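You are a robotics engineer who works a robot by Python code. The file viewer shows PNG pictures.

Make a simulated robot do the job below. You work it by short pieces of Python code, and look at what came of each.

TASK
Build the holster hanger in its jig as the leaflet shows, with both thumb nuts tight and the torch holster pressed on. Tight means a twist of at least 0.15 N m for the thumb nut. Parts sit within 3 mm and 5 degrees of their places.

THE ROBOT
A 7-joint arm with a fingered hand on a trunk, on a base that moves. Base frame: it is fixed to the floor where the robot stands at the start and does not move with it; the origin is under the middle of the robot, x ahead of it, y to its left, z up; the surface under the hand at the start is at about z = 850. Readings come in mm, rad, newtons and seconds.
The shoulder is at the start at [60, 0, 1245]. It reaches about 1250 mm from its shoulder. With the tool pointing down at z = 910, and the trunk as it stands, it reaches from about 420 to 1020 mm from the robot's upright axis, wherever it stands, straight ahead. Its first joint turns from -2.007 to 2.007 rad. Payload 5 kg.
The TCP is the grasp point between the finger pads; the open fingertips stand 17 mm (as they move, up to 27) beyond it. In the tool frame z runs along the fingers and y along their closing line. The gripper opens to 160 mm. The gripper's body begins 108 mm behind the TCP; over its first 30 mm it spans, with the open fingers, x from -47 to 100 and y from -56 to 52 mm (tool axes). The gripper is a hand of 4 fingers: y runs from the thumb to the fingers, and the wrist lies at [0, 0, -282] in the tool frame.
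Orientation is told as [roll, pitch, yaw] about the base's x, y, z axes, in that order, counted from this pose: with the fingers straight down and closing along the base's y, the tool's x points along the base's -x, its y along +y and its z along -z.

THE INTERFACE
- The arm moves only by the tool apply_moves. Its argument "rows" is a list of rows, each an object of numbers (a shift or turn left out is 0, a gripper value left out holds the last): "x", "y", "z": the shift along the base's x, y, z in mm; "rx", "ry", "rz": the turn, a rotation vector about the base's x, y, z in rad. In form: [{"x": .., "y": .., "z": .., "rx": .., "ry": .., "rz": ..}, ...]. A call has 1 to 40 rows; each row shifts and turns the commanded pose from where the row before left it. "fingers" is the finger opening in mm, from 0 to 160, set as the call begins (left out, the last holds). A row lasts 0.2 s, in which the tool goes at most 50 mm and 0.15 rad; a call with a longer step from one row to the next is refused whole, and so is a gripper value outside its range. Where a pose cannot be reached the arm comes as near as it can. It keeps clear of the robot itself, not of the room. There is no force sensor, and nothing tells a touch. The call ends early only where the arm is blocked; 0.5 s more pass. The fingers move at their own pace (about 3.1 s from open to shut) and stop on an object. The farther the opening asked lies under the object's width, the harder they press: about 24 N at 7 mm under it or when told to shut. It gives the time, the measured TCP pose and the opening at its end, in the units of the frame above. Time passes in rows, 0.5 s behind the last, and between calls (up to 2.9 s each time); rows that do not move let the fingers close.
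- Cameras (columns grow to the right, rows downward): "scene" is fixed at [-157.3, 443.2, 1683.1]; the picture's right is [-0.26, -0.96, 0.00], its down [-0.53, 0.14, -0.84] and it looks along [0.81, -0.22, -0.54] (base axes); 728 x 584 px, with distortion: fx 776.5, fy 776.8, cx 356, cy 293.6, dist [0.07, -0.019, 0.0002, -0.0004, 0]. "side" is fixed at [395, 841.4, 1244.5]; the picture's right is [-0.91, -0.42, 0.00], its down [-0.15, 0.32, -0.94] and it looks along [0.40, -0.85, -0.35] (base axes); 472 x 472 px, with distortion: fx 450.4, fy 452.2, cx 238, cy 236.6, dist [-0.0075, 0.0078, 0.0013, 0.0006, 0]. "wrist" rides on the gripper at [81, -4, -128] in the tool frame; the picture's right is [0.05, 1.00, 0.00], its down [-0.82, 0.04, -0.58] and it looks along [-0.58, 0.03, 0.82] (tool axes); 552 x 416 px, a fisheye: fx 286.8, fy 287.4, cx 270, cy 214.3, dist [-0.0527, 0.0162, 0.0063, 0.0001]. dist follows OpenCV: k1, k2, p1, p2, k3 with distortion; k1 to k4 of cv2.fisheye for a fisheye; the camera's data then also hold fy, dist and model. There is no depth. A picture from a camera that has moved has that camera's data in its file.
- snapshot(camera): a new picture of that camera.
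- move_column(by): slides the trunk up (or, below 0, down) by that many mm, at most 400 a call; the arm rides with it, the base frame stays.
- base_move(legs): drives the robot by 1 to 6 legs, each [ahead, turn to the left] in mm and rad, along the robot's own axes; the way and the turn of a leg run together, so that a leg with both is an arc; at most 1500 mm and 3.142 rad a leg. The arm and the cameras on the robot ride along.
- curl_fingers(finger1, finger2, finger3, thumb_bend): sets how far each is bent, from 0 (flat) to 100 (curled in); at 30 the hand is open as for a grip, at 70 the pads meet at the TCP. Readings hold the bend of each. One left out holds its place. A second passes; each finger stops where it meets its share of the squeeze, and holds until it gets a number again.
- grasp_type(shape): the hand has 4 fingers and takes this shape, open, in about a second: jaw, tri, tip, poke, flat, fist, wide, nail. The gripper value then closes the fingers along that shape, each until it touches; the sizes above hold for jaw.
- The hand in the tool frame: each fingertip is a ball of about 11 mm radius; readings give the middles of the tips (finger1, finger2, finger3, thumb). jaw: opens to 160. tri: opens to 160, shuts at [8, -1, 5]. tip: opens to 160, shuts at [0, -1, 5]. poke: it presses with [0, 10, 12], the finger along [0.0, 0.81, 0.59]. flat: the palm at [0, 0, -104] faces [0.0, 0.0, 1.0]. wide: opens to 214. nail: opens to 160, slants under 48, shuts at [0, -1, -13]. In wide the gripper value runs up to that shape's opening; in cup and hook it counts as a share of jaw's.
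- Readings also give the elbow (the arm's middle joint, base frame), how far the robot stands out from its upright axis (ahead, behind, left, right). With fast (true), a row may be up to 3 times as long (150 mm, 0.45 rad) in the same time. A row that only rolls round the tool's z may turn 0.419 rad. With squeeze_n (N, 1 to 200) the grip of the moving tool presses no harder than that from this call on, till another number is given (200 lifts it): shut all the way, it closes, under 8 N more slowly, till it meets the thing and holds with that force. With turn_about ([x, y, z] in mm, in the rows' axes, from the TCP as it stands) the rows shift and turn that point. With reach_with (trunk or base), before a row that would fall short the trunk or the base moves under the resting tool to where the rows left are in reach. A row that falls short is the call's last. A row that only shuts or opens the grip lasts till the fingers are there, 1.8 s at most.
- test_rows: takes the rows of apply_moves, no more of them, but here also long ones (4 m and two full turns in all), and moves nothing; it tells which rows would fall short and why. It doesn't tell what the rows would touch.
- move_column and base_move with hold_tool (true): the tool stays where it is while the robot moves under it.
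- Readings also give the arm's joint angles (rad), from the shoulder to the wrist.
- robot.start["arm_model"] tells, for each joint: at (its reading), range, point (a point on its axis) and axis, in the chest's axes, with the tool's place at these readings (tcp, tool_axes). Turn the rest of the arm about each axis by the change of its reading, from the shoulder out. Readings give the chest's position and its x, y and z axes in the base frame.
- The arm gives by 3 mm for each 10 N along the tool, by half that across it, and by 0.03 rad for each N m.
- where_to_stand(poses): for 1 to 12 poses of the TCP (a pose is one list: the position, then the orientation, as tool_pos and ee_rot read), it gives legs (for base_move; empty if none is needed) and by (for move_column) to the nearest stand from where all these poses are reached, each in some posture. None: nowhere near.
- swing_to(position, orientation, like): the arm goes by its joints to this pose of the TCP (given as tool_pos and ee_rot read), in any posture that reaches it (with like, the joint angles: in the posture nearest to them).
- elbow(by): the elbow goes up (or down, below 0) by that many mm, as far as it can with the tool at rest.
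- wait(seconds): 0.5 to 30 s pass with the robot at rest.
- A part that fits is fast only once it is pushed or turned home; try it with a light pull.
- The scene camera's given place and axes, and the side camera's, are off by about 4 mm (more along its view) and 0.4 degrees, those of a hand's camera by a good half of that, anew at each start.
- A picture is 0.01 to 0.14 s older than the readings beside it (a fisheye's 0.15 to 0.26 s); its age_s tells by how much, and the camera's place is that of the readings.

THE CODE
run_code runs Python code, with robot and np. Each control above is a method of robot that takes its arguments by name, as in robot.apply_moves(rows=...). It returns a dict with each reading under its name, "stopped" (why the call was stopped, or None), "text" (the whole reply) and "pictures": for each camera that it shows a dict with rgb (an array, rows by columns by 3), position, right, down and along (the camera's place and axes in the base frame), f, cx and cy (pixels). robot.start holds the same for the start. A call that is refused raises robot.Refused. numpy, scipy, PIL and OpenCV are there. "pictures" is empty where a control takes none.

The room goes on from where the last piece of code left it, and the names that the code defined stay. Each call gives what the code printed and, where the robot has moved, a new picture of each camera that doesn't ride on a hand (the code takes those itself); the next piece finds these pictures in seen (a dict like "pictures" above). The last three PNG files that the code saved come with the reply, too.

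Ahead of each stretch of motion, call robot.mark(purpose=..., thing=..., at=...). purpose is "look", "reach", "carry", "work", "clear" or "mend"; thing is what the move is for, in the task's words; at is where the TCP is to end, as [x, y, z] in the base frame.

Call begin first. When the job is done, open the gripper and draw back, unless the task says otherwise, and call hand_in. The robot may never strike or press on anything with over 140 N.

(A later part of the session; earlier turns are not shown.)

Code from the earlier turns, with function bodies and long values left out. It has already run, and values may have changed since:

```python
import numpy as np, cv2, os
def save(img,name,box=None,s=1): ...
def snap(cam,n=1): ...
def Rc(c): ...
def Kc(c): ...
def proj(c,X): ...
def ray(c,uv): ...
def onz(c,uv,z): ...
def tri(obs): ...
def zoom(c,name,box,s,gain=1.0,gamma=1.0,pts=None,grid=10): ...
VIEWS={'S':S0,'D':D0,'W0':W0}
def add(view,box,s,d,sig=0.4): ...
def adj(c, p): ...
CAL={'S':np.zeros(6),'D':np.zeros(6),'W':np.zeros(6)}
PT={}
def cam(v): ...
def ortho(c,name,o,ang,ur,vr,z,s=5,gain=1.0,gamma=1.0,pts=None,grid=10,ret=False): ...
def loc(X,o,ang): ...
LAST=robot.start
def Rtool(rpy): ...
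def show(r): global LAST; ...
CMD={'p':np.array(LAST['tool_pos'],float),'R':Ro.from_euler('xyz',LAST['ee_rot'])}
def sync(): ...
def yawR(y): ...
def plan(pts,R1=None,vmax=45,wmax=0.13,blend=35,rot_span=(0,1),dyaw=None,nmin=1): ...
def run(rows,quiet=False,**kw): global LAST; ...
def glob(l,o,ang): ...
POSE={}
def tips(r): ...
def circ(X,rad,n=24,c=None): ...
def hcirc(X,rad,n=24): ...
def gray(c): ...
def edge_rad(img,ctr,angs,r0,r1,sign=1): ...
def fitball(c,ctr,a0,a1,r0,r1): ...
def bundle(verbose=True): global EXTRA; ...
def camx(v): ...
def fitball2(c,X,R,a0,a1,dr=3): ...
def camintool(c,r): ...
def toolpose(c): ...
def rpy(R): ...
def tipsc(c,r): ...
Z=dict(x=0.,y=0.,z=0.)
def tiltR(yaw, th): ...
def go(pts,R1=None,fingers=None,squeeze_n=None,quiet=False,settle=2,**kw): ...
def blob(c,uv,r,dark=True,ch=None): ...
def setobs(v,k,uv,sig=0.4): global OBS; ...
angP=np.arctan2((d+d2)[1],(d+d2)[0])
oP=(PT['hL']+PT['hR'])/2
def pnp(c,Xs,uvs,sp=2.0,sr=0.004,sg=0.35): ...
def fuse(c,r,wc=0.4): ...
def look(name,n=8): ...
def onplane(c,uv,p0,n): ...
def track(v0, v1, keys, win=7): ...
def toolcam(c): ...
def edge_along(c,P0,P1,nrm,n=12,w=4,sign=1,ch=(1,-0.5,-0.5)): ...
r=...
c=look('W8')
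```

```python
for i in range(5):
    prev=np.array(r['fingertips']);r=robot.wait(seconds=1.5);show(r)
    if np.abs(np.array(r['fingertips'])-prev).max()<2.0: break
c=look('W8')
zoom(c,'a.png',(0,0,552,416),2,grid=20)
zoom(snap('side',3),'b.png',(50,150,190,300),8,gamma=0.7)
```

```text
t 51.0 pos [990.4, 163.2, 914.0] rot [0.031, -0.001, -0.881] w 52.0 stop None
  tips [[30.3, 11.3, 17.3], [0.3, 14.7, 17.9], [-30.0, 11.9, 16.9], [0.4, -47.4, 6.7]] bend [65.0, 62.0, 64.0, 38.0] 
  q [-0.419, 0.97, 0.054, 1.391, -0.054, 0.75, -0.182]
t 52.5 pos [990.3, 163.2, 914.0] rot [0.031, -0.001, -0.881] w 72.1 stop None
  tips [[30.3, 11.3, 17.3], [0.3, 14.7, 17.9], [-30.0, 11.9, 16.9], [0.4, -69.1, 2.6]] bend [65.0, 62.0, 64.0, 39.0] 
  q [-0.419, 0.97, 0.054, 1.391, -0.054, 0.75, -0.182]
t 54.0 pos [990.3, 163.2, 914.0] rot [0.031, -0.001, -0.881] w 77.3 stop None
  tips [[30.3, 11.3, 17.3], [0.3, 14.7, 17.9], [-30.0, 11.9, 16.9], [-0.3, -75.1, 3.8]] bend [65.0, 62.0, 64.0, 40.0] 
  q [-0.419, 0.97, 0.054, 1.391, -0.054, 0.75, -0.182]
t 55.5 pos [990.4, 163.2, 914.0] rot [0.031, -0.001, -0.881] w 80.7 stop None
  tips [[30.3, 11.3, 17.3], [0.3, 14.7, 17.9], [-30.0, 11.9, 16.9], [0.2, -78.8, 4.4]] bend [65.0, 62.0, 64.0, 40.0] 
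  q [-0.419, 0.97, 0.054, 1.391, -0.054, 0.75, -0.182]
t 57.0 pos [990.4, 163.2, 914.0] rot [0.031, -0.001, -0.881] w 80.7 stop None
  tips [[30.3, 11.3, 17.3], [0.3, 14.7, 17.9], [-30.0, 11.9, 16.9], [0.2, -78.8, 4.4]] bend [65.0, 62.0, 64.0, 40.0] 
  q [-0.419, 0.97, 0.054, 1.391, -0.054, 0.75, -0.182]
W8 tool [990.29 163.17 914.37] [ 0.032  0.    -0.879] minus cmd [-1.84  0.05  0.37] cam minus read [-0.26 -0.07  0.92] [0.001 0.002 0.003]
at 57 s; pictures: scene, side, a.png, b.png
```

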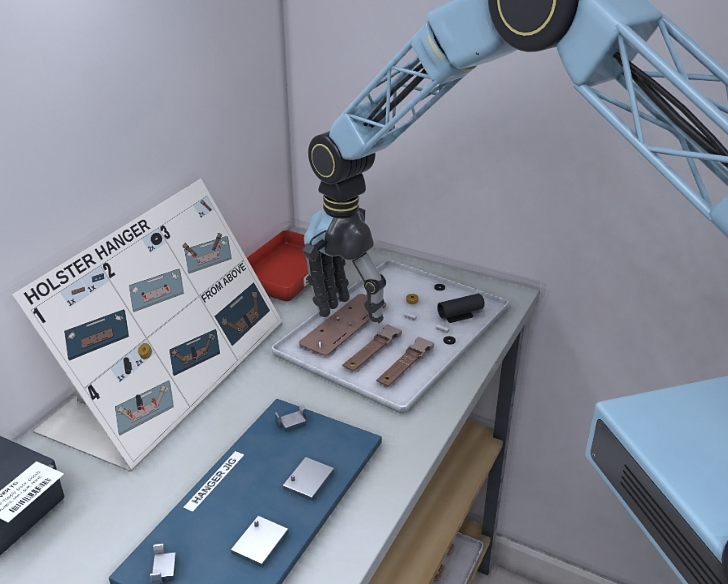

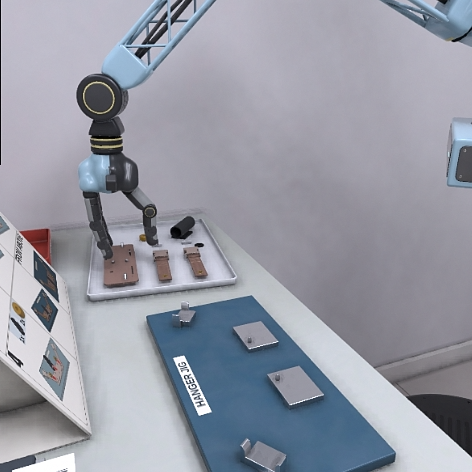

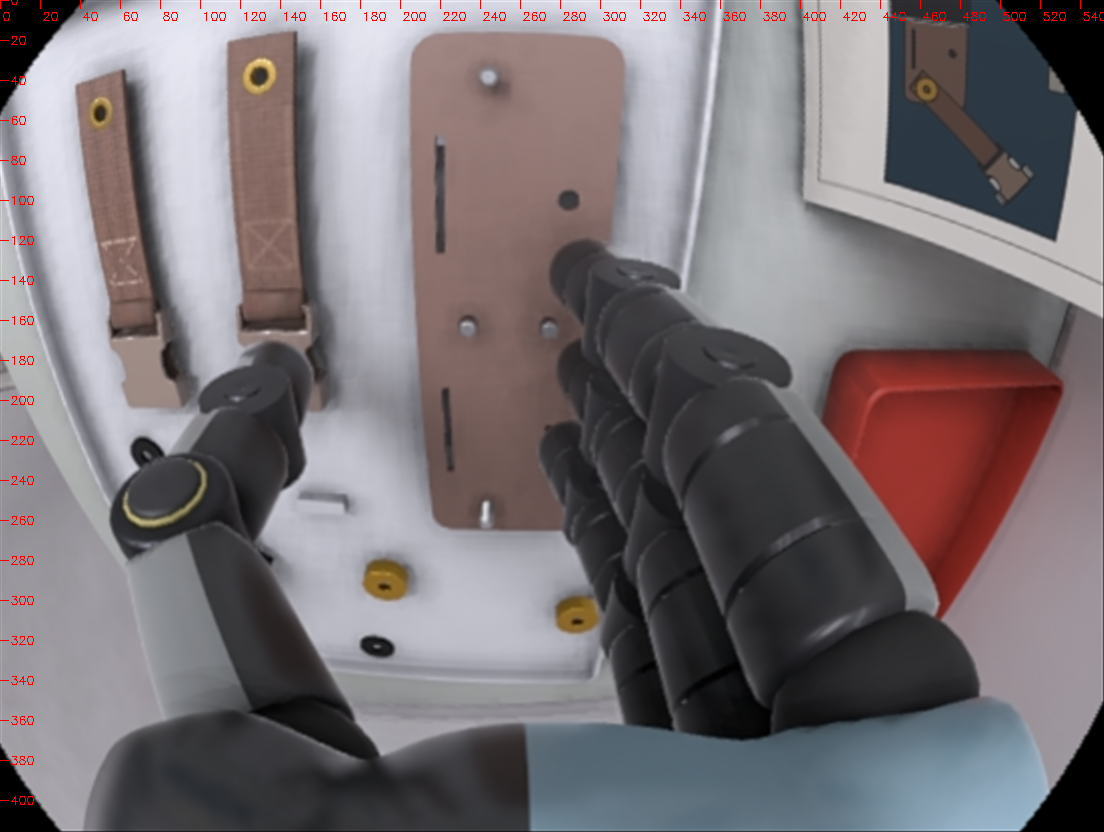

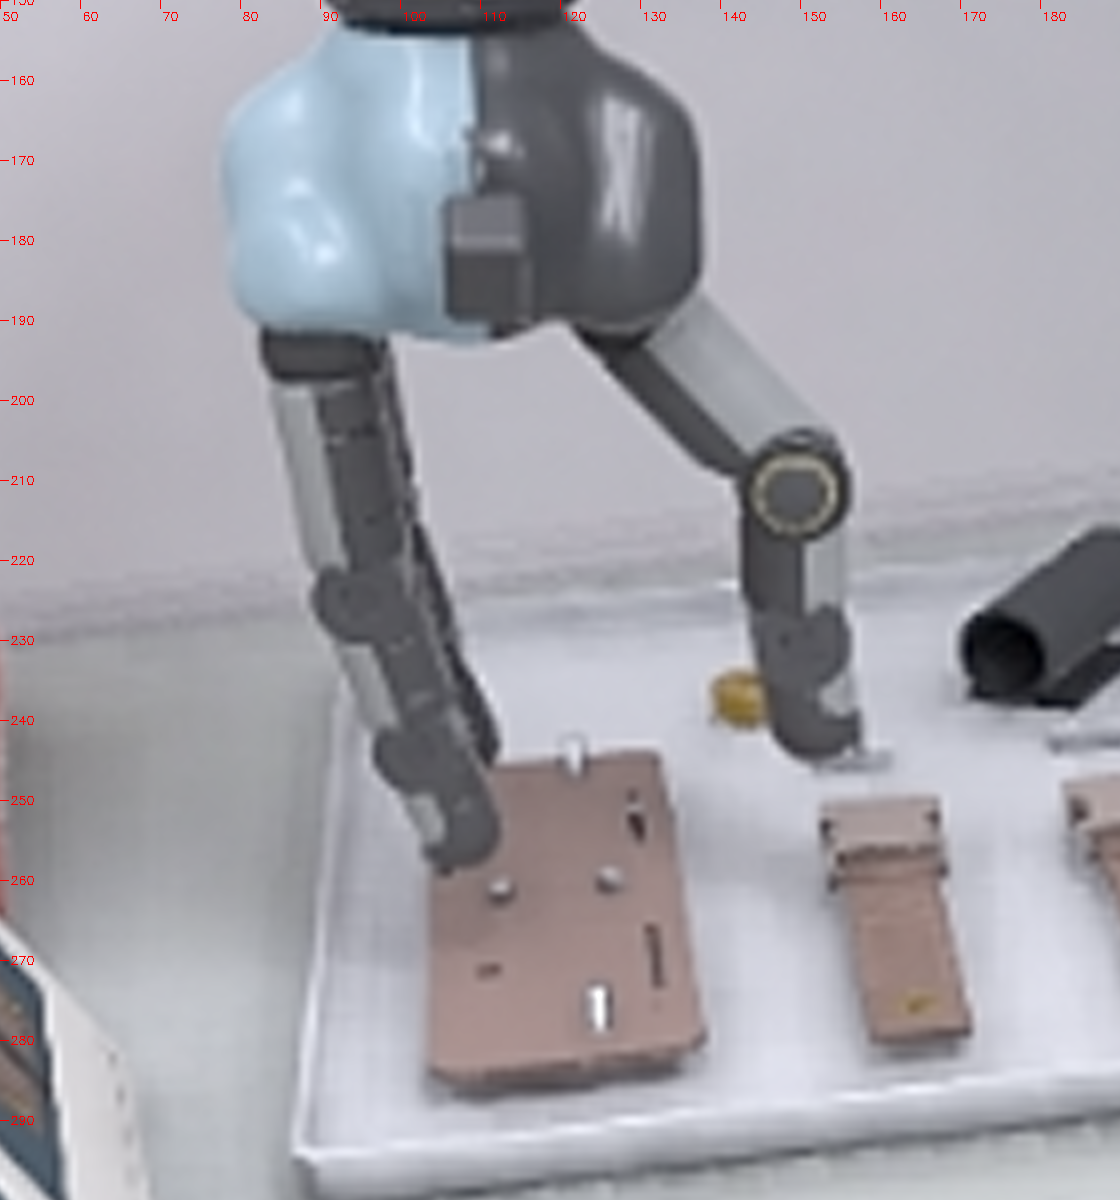

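```python
def reg(v,keys,ref='W2',win=10,thr=0.9,sp=1.0,sr=0.002):
    t=track(ref,v,keys,win=win);ks=[k for k in t if t[k][1]>thr];print(ks)
    return pnp(cam(v),[PT[k] for k in ks],[t[k][0] for k in ks],sp=sp,sr=sr)
def holes(c,guess,z):
    out=[]
    for X in guess:
        p=proj(c,X)[0];rp=287*5.5/np.linalg.norm(X-c['position']);q=blob(c,p,rp);out.append(onz(c,q,z)[0])
    return out
c8=reg('W8',['e2','n1','n2','w2','s2b','e1'])
hl=onz(c8,blob(c8,(284.3,100),8),863.8)[0]
sl=onz(c8,blob(c8,(244.3,38.5),6,dark=False),863.8+12)[0];print('hL',loc(hl,oP,angP),'stL top',loc(sl,oP,angP))
ua=np.array([np.cos(angP),np.sin(angP),0]);va=np.array([-np.sin(angP),np.cos(angP),0]);o3=np.array([oP[0],oP[1],863.8])
e=edge_along(c8,o3-va*47-ua*85,o3-va*47+ua*85,-va,n=14,w=5,ch=(1,0,-1))
L=np.array([loc(x,oP,angP) for x in onz(c8,e,863.8)]);pf=np.polyfit(L[:,0],L[:,1],1);print(pf,L[:,1].round(1))
```

```text
['e2', 'n1', 'n2', 'w2', 's2b', 'e1']
pnp shift [ 0.06  0.02 -0.37] rot [ 0.001 -0.     0.   ] rms 0.13
hL [-44.463   3.772 863.8  ] stL top [-83.916 -22.601 875.8  ]
[  0.015 -45.754] [-47.  -46.7 -46.6 -46.4 -46.2 -46.  -45.7 -45.6 -45.6 -45.4 -45.2 -45.  -44.5 -44.2]
at 57 s; pictures: none, as the robot has not moved
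```

```python
angP2=angP+0.015; oP2=glob([0.5,4.55,863.8],oP,angP)
TH=0.143
# finger ball middle at v=14.3+10+1.2 ; TCP is 13.85 nearer
gp=glob([0,14.3+11.2-13.8,880.3],oP2,angP2)
off=np.array([-1.2,0.0,0.2])
robot.mark(purpose='mend',thing='hanger plate (grip anew with straight fingers)',at=gp.tolist())
r=go([gp-off+[0,0,22],gp-off+[0,0,13]],tiltR(angP2-0.003,TH),vmax=12,blend=8)
c=look('W9');c9=reg('W9',['e2','n1','n2','w2','s2b','e1','s1a','s1b'])
p,R=toolpose(adj(c9,-CAL['W']));print('tool',loc(p,oP2,angP2),rpy(R),angP2)
T=p+np.array(LAST['fingertips'])@R.T;print([loc(t,oP2,angP2).round(1) for t in T])
zoom(c,'a.png',(0,0,552,416),2,grid=20)
zoom(snap('side',3),'b.png',(70,210,180,300),12,gamma=0.7)
```

```text
t 58.2 pos [1008.7, 176.3, 893.2] rot [0.14, -0.002, -0.874] w 80.7 stop None
  tips [[30.3, 11.3, 17.3], [0.3, 14.7, 17.9], [-30.0, 11.9, 16.9], [0.2, -78.8, 4.4]] bend [65.0, 62.0, 64.0, 40.0] 
  q [-0.401, 0.99, 0.073, 1.414, -0.049, 0.602, -0.202]
  cmd [1008.4  175.7  893.1] [ 0.143  0.    -0.872] err [0.3 0.6 0.1]
W9 tool [1008.42  176.01  893.4 ] [ 0.139 -0.002 -0.872] minus cmd [0.04 0.29 0.3 ] cam minus read [-0.7  -0.73  0.49] [-0.001 -0.     0.003]
['n2', 'e1', 's1a']
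pnp shift [-0.46 -1.45  0.31] rot [-0.001  0.     0.002] rms 1.25
tool [  1.416  11.616 893.739] [ 0.138 -0.003 -0.87 ] -0.8691036321531472
[array([-28.8,  25.2, 878.1]), array([  1.2,  28.6, 878. ]), array([ 31.5,  25.7, 878.7]), array([  1.2, -65.8, 878.5])]
at 58 s; pictures: scene, side, a.png, b.png
```

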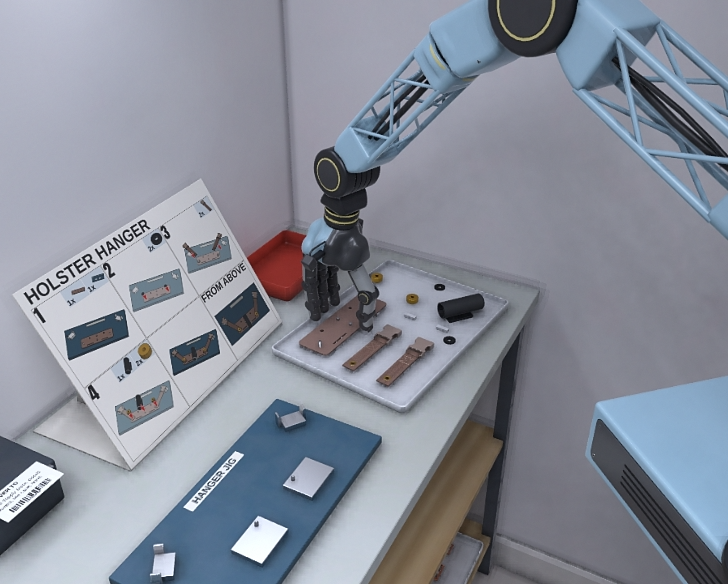

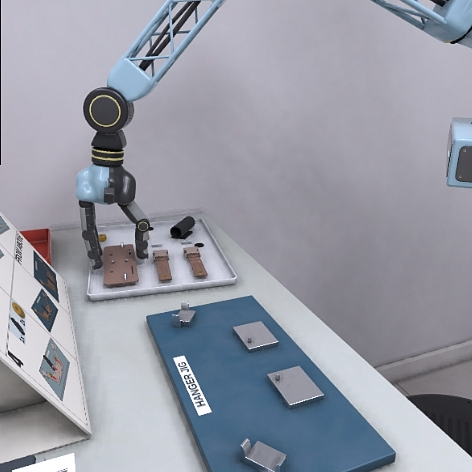

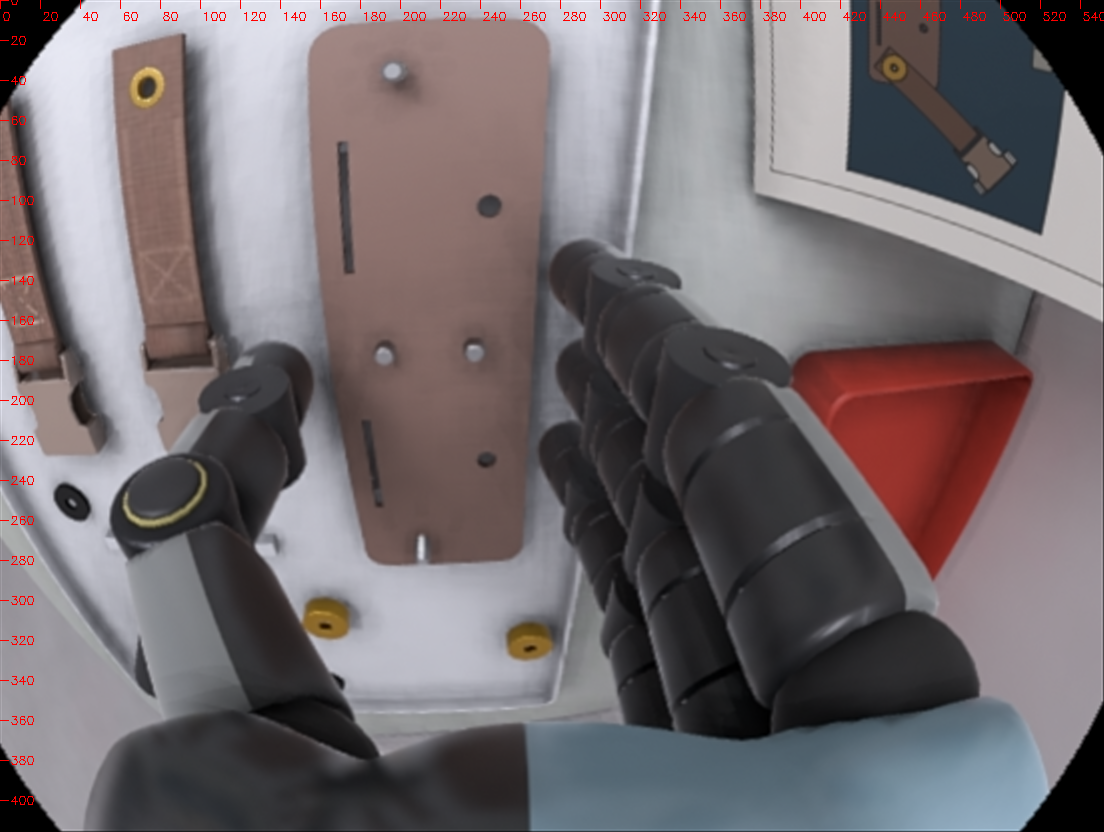

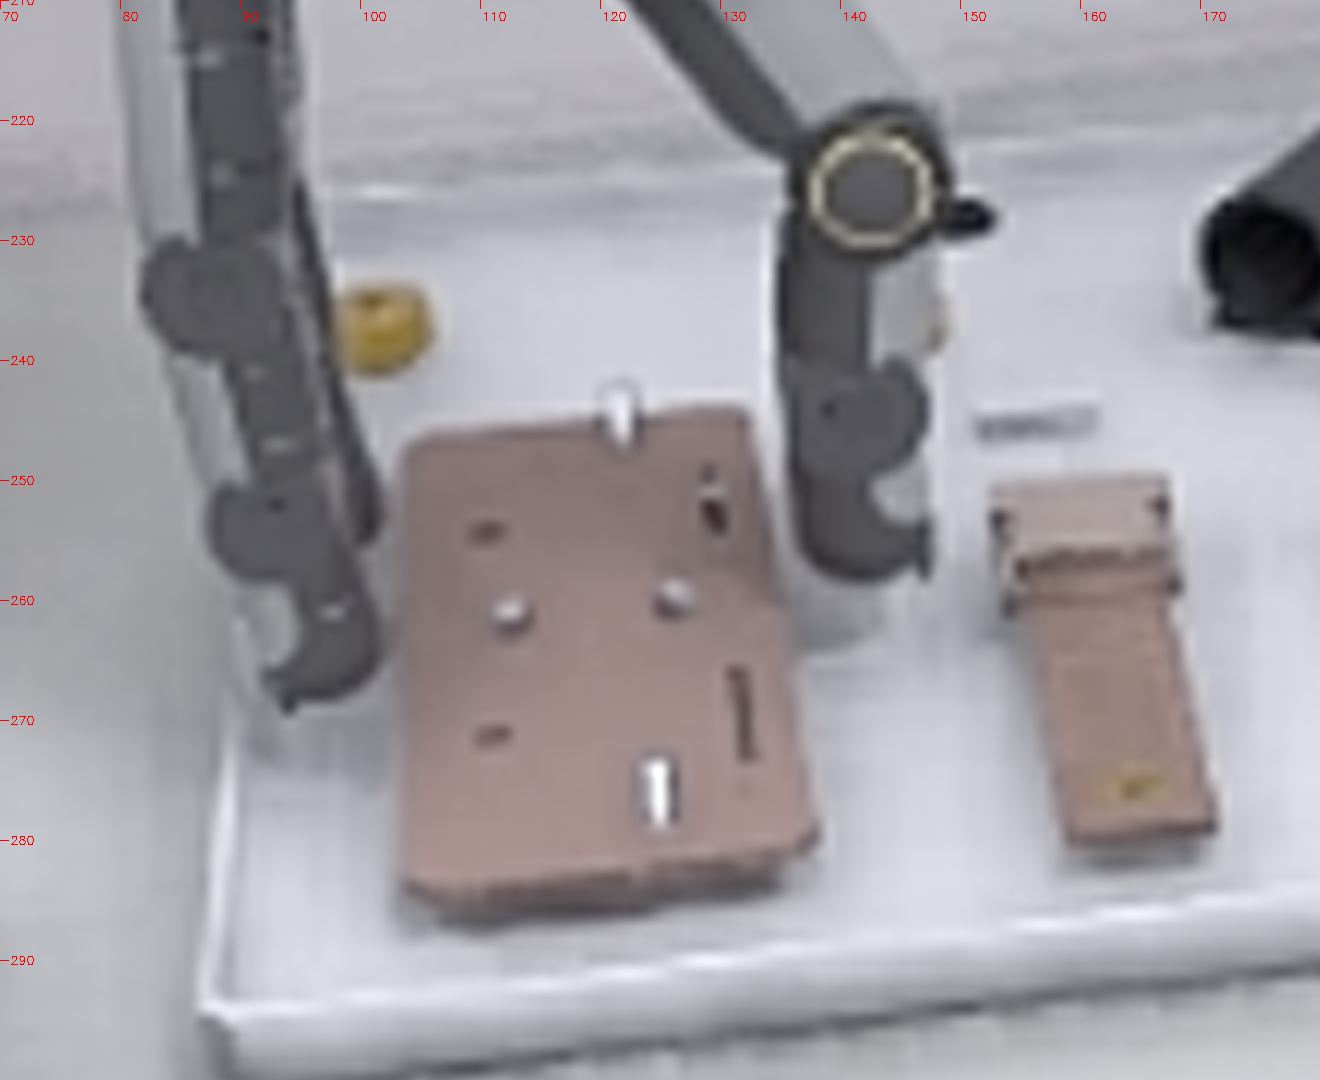

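```python
d=glob([-0.8,-0.7,0],[0,0],angP2);d[2]=-13.0
r=go([CMD['p']+d],tiltR(angP2-0.003,TH+0.004),vmax=6,settle=1,squeeze_n=12)
r=robot.curl_fingers(thumb_bend=49);show(r)
r=robot.wait(seconds=1.0);show(r)
c=look('W10')
zoom(c,'a.png',(100,70,380,300),5,grid=20)
zoom(snap('side',3),'b.png',(70,220,180,300),14,gamma=0.7)
```

```text
t 59.7 pos [1006.2, 177.0, 882.5] rot [0.137, -0.001, -0.871] w 82.9 stop None
  tips [[30.3, 11.3, 17.3], [0.3, 14.7, 17.9], [-30.0, 11.9, 16.9], [-0.5, -81.5, 3.4]] bend [65.0, 63.0, 64.0, 39.0] 
  q [-0.403, 1.007, 0.072, 1.414, -0.051, 0.59, -0.201]
  cmd [1007.3  175.9  880.1] [ 0.147  0.    -0.872] err [-1.1  1.1  2.4]
t 60.6 pos [1006.3, 173.9, 883.4] rot [0.134, -0.003, -0.874] w 74.6 stop None
  tips [[30.3, 11.3, 17.3], [0.3, 14.7, 17.9], [-30.0, 11.9, 16.9], [0.3, -71.8, 5.9]] bend [64.0, 63.0, 64.0, 37.0] 
  q [-0.407, 1.004, 0.07, 1.414, -0.052, 0.597, -0.199]
t 61.6 pos [1006.2, 174.0, 883.4] rot [0.131, -0.003, -0.87] w 74.6 stop None
  tips [[30.3, 11.3, 17.3], [0.3, 14.7, 17.9], [-30.0, 11.9, 16.9], [0.3, -71.8, 5.9]] bend [64.0, 63.0, 64.0, 36.0] 
  q [-0.407, 1.004, 0.07, 1.41, -0.052, 0.6, -0.197]
W10 tool [1006.    174.63  883.2 ] [ 0.132 -0.003 -0.87 ] minus cmd [-1.32 -1.25  3.1 ] cam minus read [-0.49  1.58 -0.5 ] [ 0.001 -0.    -0.   ]
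at 62 s; pictures: scene, side, a.png, b.png
```

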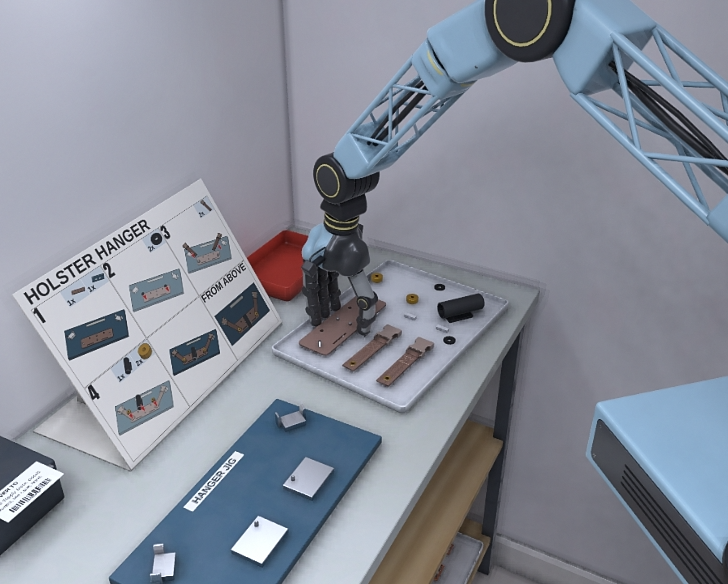

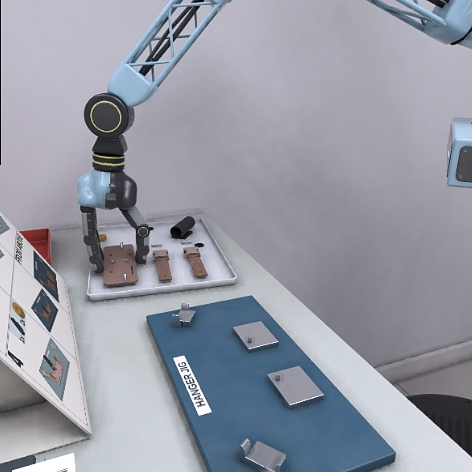

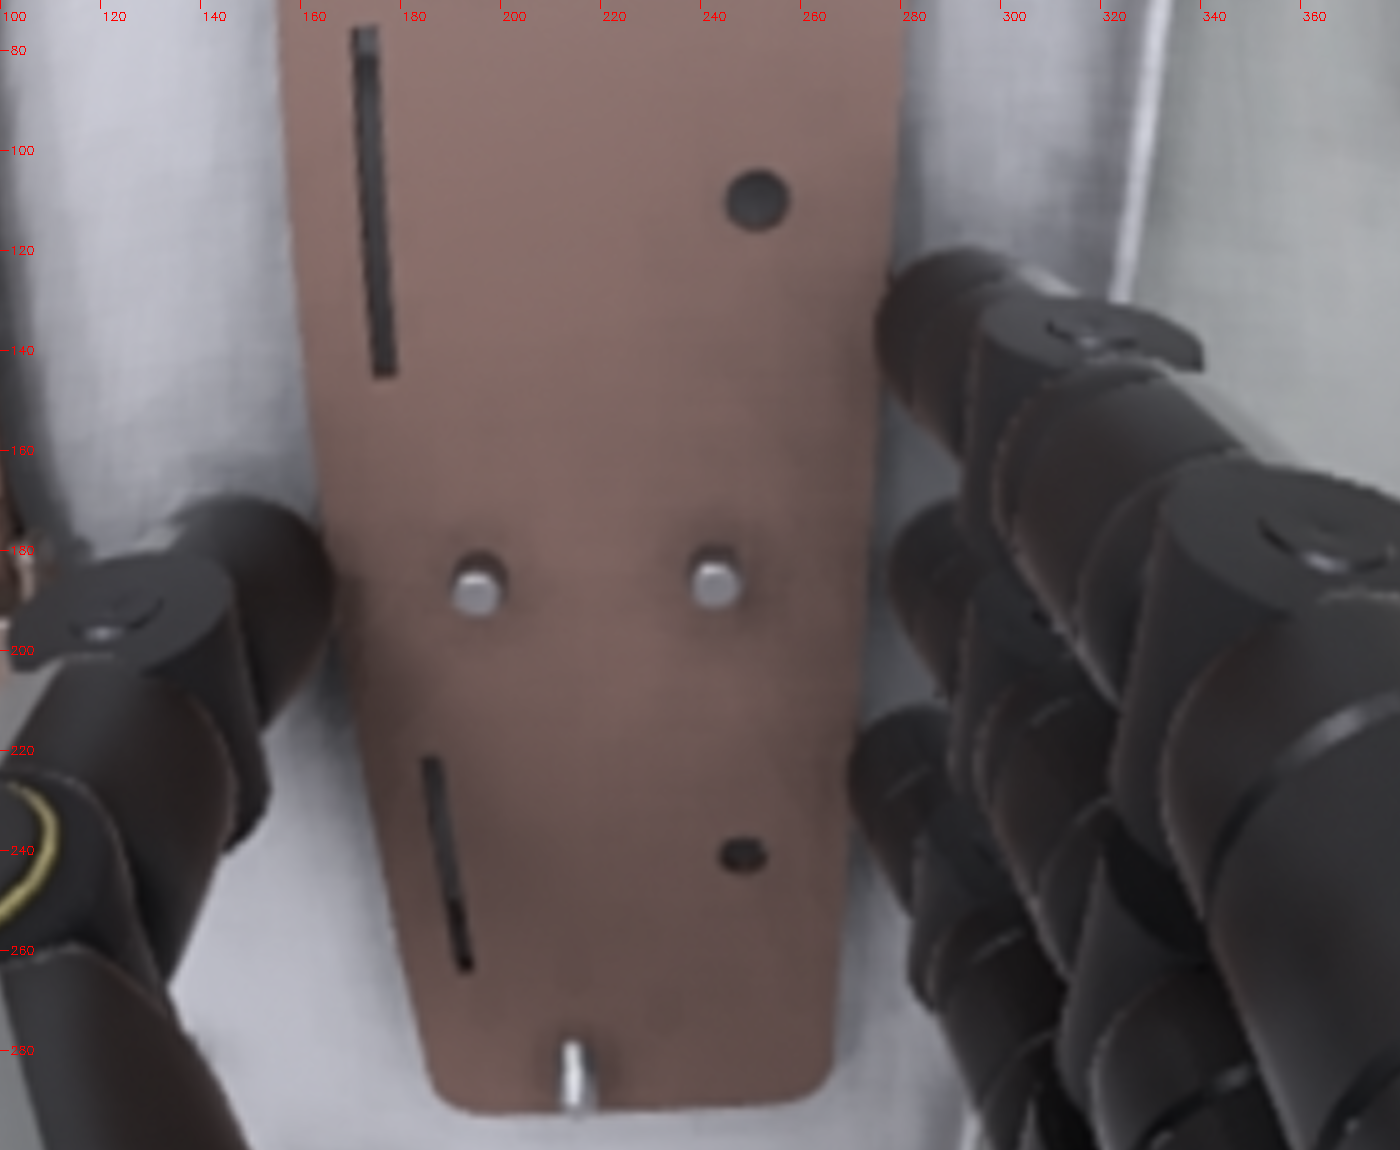

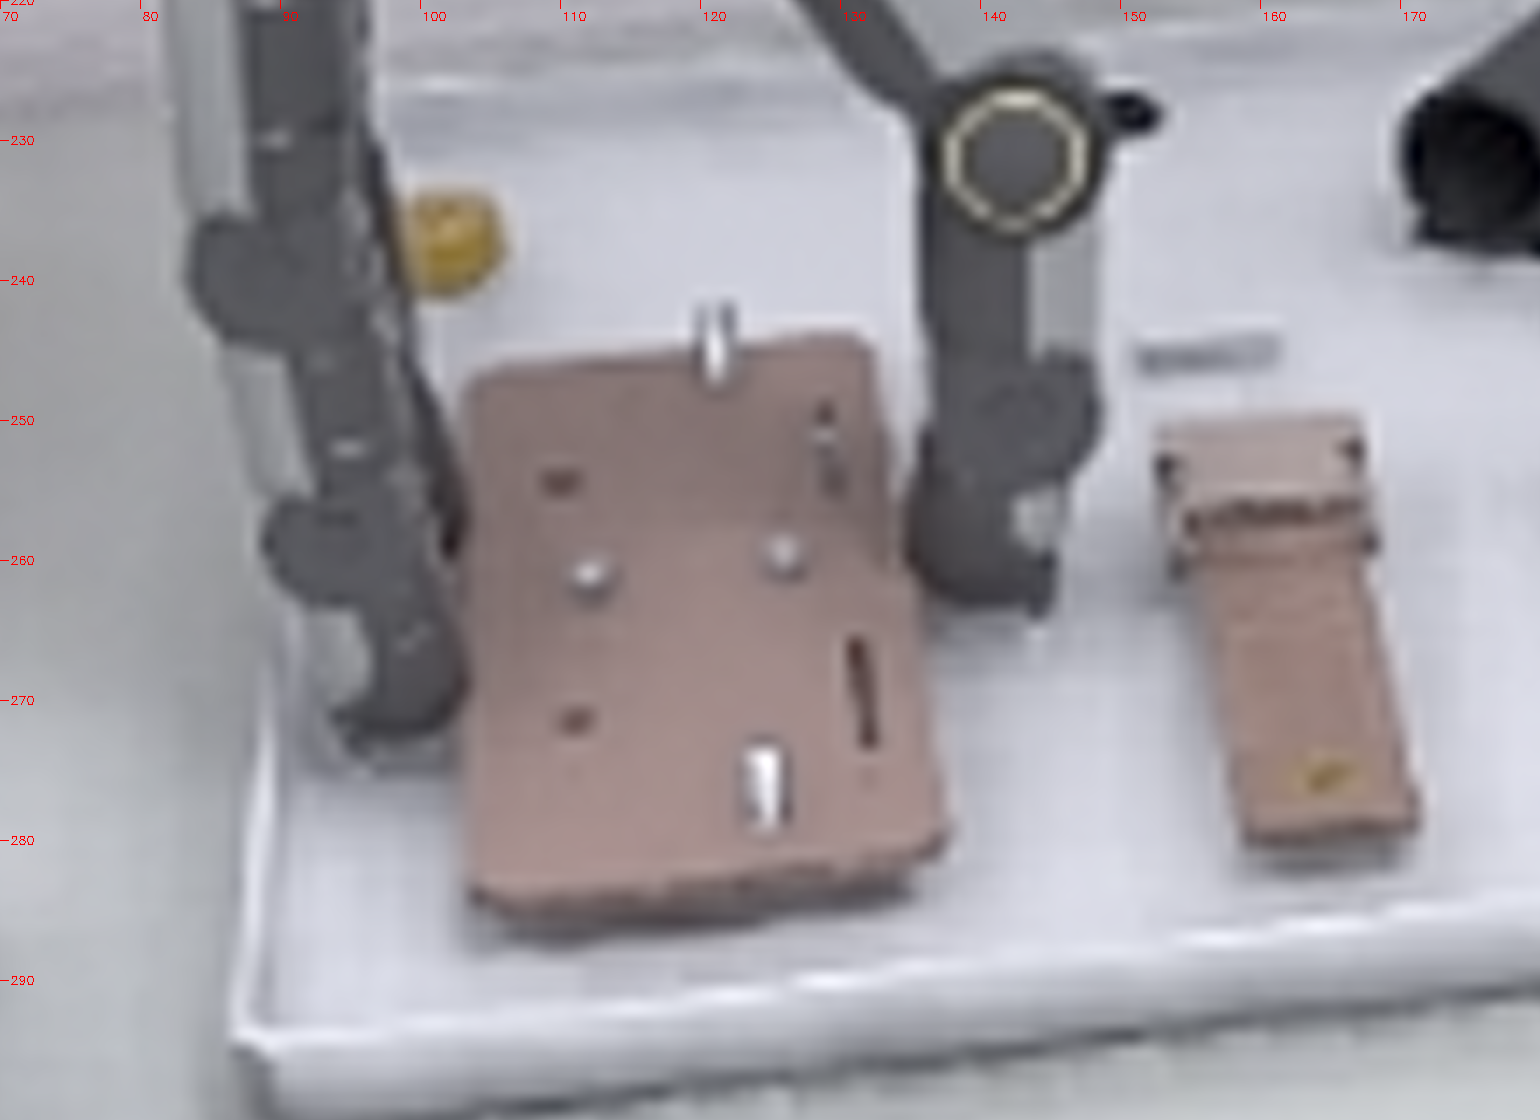

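```python
r=robot.curl_fingers(thumb_bend=40);show(r)
r=go([CMD['p']+[0,0,1.5]],tiltR(angP2-0.003,0.135),settle=1)
r=robot.curl_fingers(thumb_bend=50);show(r)
r=robot.wait(seconds=0.7);show(r)
c=look('W10')
zoom(c,'a.png',(100,70,380,300),5,grid=20)
zoom(snap('side',3),'b.png',(70,220,180,300),14,gamma=0.7)
```

```text
t 62.9 pos [1005.7, 176.0, 879.6] rot [0.149, -0.002, -0.873] w 81.8 stop None
  tips [[30.3, 11.3, 17.3], [0.3, 14.7, 17.9], [-30.0, 11.9, 16.9], [0.5, -79.4, 1.4]] bend [64.0, 63.0, 64.0, 42.0] 
  q [-0.403, 1.002, 0.072, 1.424, -0.051, 0.572, -0.201]
t 63.7 pos [1008.2, 175.9, 881.3] rot [0.136, 0.001, -0.873] w 81.9 stop None
  tips [[30.3, 11.3, 17.3], [0.3, 14.7, 17.9], [-30.0, 11.9, 16.9], [0.5, -79.4, 1.4]] bend [64.0, 63.0, 64.0, 42.0] 
  q [-0.403, 1.005, 0.072, 1.412, -0.051, 0.593, -0.201]
  cmd [1007.3  175.9  881.6] [ 0.135  0.    -0.872] err [ 0.9  0.  -0.3]
t 64.7 pos [1006.9, 176.0, 881.9] rot [0.134, 0.001, -0.873] w 70.6 stop None
  tips [[30.1, 14.4, 18.2], [0.2, 15.3, 18.0], [-30.0, 14.9, 17.0], [-0.5, -63.8, 4.0]] bend [63.0, 62.0, 62.0, 39.0] 
  q [-0.403, 1.004, 0.072, 1.412, -0.051, 0.597, -0.201]
t 65.4 pos [1007.0, 176.1, 882.2] rot [0.136, 0.001, -0.873] w 70.5 stop None
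  tips [[29.9, 14.1, 17.9], [0.2, 15.3, 18.0], [-30.0, 14.9, 17.0], [-0.5, -63.8, 4.0]] bend [62.0, 62.0, 62.0, 39.0] 
  q [-0.403, 1.004, 0.072, 1.412, -0.051, 0.595, -0.201]
W10 tool [1006.95  175.88  882.6 ] [ 0.135  0.    -0.872] minus cmd [-0.38 -0.    1.  ] cam minus read [-0.13 -0.55  1.  ] [-0.002 -0.001  0.002]
at 65 s; pictures: scene, side, a.png, b.png
```

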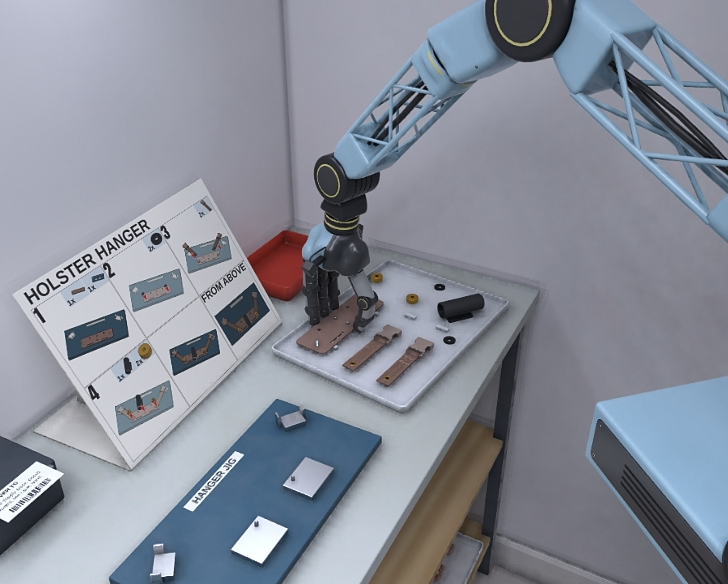

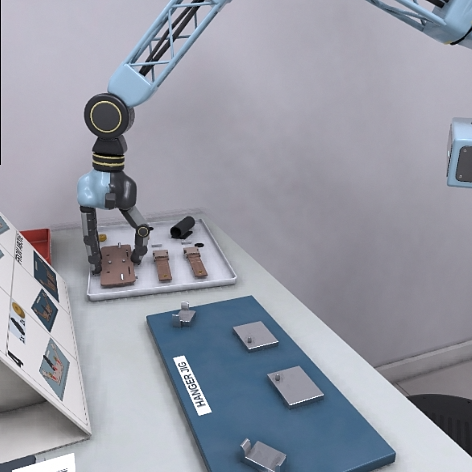

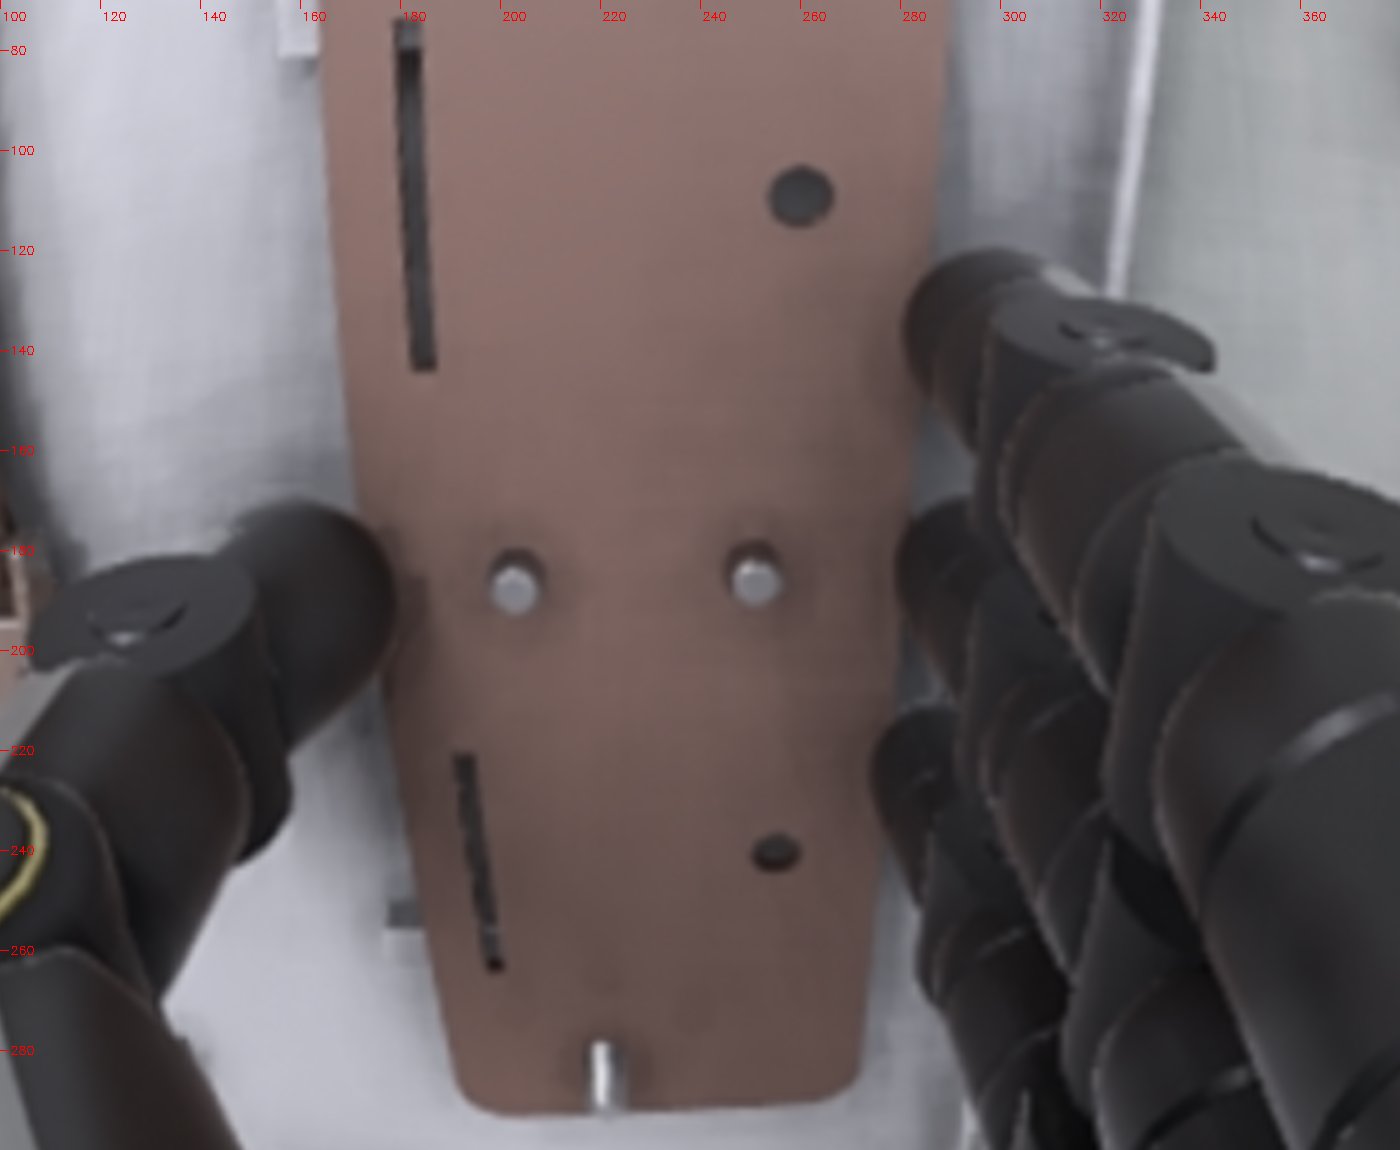

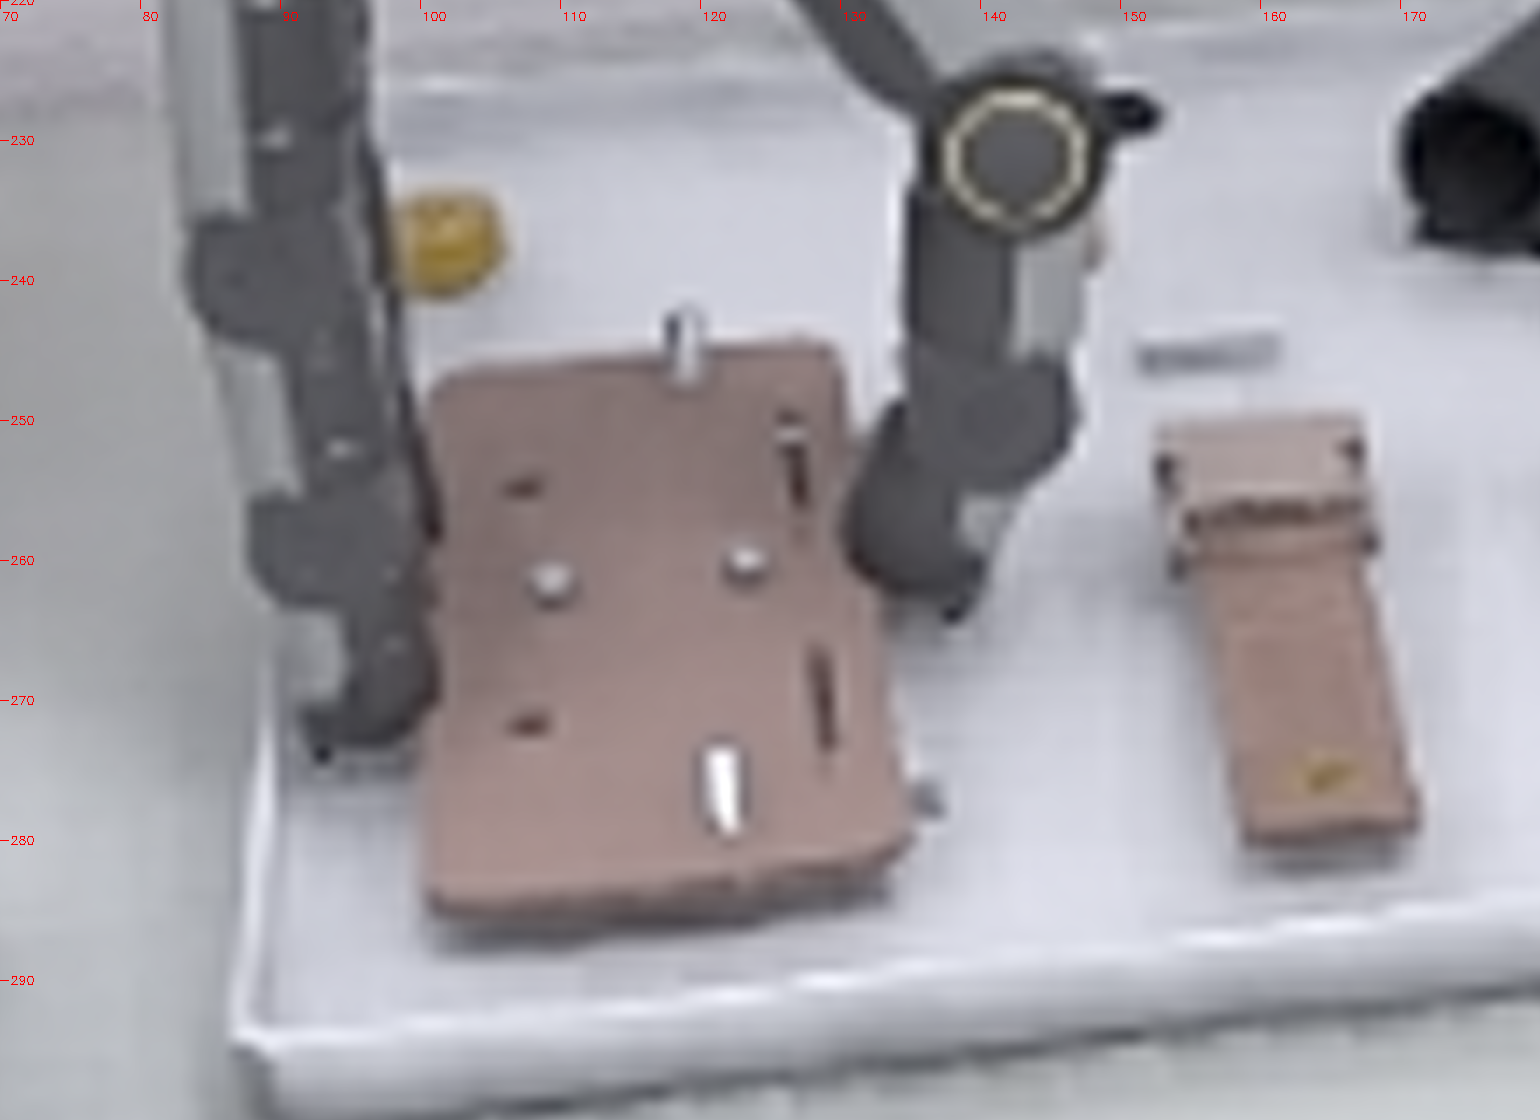

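```python
def plate_contact(v,hL_uv,hR_uv):
    tc=toolcam(VIEWS[v]);h={'hL':blob(tc,hL_uv,9),'hR':blob(tc,hR_uv,7)}
    p,R=toolpose(VIEWS[v]);n=R.T@np.array([0,0,1.])
    def pts(d): return [onplane(tc,h[k],np.array([0,0,d]),n) for k in('hL','hR')]
    d=15
    for it in range(5):
        a,b=pts(d);d=-130+(d+130)*90/np.linalg.norm(a-b)
    uax=(b-a)/np.linalg.norm(b-a);vax=np.cross(n,uax);o=(a+b)/2;print('holes px',h,'o',o.round(2),'uax',uax.round(3))
    ft=np.array(POSE[v]['fingertips'])
    for i,(a0,a1,x,R_) in enumerate([(150,270,30,10),(150,250,0,10),(150,270,-30,9.8),(-100,35,0,12.2)]):
        pp,ctr,e,_=fitball2(tc,ft[i],R_,a0,a1,dr=4)
        X=onplane(tc,ctr,np.array([x,0,0.]),np.array([1.,0,0]))
        for nm,Y in(('img',X),('read',ft[i])):
            hh=(Y-o)@vax-14.2 if i<3 else -50.2-(Y-o)@vax;dz=(Y-o)@n
            print('  ',i,nm,Y.round(1),'h',hh.round(1),'dz',dz.round(1),'dist',np.hypot(hh,dz).round(1),'ang',np.degrees(np.arctan2(dz,hh)).round(0))
plate_contact('W10',(260,109),(255,240.5))
r=run([dict(Z)],squeeze_n=6,quiet=True)
r=robot.curl_fingers(thumb_bend=40.5);show(r)
r=robot.wait(seconds=0.7);show(r)
```

```text
holes px {'hL': array([260.185, 109.41 ]), 'hR': array([255.157, 240.903])} o [-0.41 -7.17 18.82] uax [-1.     0.001 -0.   ]
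   0 img [30.  14.4 18.1] h 7.1 dz 3.6 dist 8.0 ang 27.0
   0 read [29.9 14.1 17.9] h 6.8 dz 3.8 dist 7.8 ang 29.0
   1 img [ 0.  15.5 17.5] h 8.1 dz 4.3 dist 9.2 ang 28.0
   1 read [ 0.2 15.3 18. ] h 8.0 dz 3.8 dist 8.8 ang 26.0
   2 img [-30.   14.4  17.3] h 6.9 dz 4.4 dist 8.2 ang 32.0
   2 read [-30.   14.9  17. ] h 7.4 dz 4.8 dist 8.8 ang 33.0
   3 img [  0. -64.   5.] h 7.9 dz 6.0 dist 10.0 ang 37.0
   3 read [ -0.5 -63.8   4. ] h 7.9 dz 7.1 dist 10.6 ang 42.0
t 67.0 pos [1006.6, 175.8, 881.7] rot [0.134, 0.001, -0.873] w 71.3 stop None
  tips [[30.4, 10.7, 16.4], [0.3, 14.3, 17.8], [-30.1, 10.8, 16.6], [-0.2, -69.6, 3.4]] bend [65.0, 62.0, 64.0, 40.0] 
  q [-0.403, 1.005, 0.072, 1.412, -0.051, 0.595, -0.201]
t 67.7 pos [1006.8, 175.9, 881.7] rot [0.134, 0.001, -0.873] w 71.5 stop None
  tips [[30.3, 11.1, 17.2], [0.3, 14.3, 17.8], [-30.0, 10.5, 18.9], [-0.2, -69.6, 3.4]] bend [64.0, 62.0, 64.0, 39.0] 
  q [-0.403, 1.005, 0.072, 1.412, -0.051, 0.597, -0.201]
at 68 s; pictures: scene, side
```

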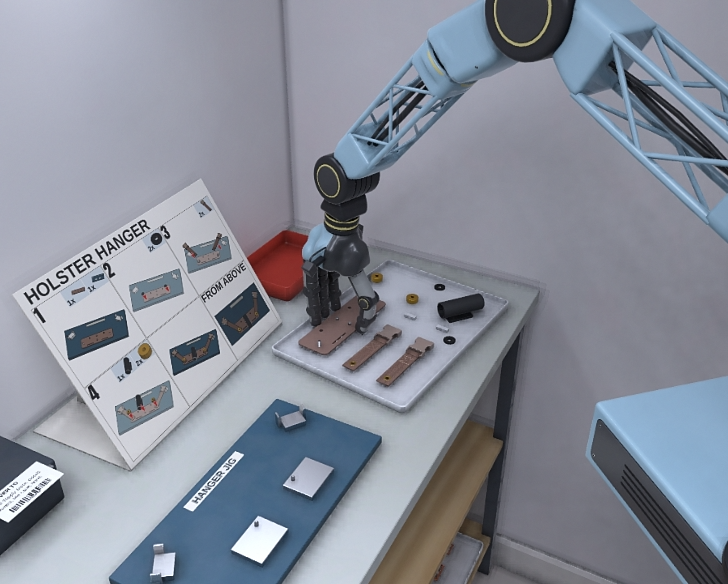

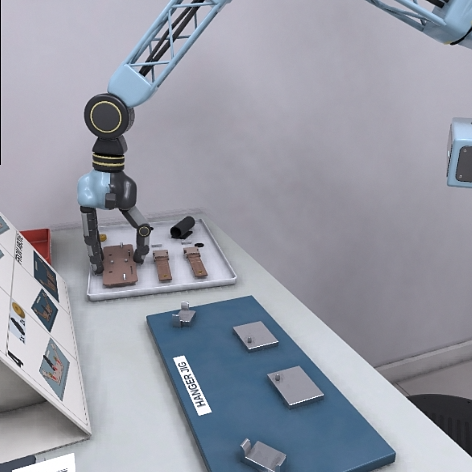

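```python
r=robot.wait(seconds=1.0);show(r)
c=look('W11')
zoom(c,'a.png',(100,70,380,300),5,grid=20)
zoom(snap('side',3),'b.png',(70,220,180,300),14,gamma=0.7)
plate_contact('W11',(252,110),(249,241))
```

```text
t 68.7 pos [1006.8, 175.9, 881.7] rot [0.134, 0.001, -0.873] w 71.4 stop None
  tips [[30.3, 11.1, 17.2], [0.3, 14.3, 17.8], [-30.0, 10.5, 18.9], [-0.2, -69.6, 3.4]] bend [64.0, 62.0, 64.0, 39.0] 
  q [-0.403, 1.005, 0.072, 1.412, -0.051, 0.597, -0.201]
W11 tool [1006.75  175.69  882.13] [ 0.134  0.001 -0.872] minus cmd [-0.58 -0.19  0.53] cam minus read [-0.14 -0.52  1.07] [-0.001 -0.001  0.002]
holes px {'hL': array([252.177, 109.482]), 'hR': array([248.666, 241.563])} o [ -0.36 -11.45  17.77] uax [-1.    -0.002 -0.001]
   0 img [30.  10.9 17.6] h 7.9 dz 3.2 dist 8.5 ang 22.0
   0 read [30.3 11.1 17.2] h 8.0 dz 3.6 dist 8.8 ang 24.0
   1 img [ 0.  15.6 18.1] h 12.6 dz 3.3 dist 13.0 ang 15.0
   1 read [ 0.3 14.3 17.8] h 11.3 dz 3.4 dist 11.8 ang 17.0
   2 img [-30.   10.8  17. ] h 7.8 dz 3.7 dist 8.7 ang 26.0
   2 read [-30.   10.5  18.9] h 7.8 dz 1.8 dist 8.0 ang 13.0
   3 img [  0.  -68.7   4.2] h 8.4 dz 5.8 dist 10.2 ang 35.0
   3 read [ -0.2 -69.6   3.4] h 9.3 dz 6.5 dist 11.4 ang 35.0
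at 69 s; pictures: scene, side, a.png, b.png
```

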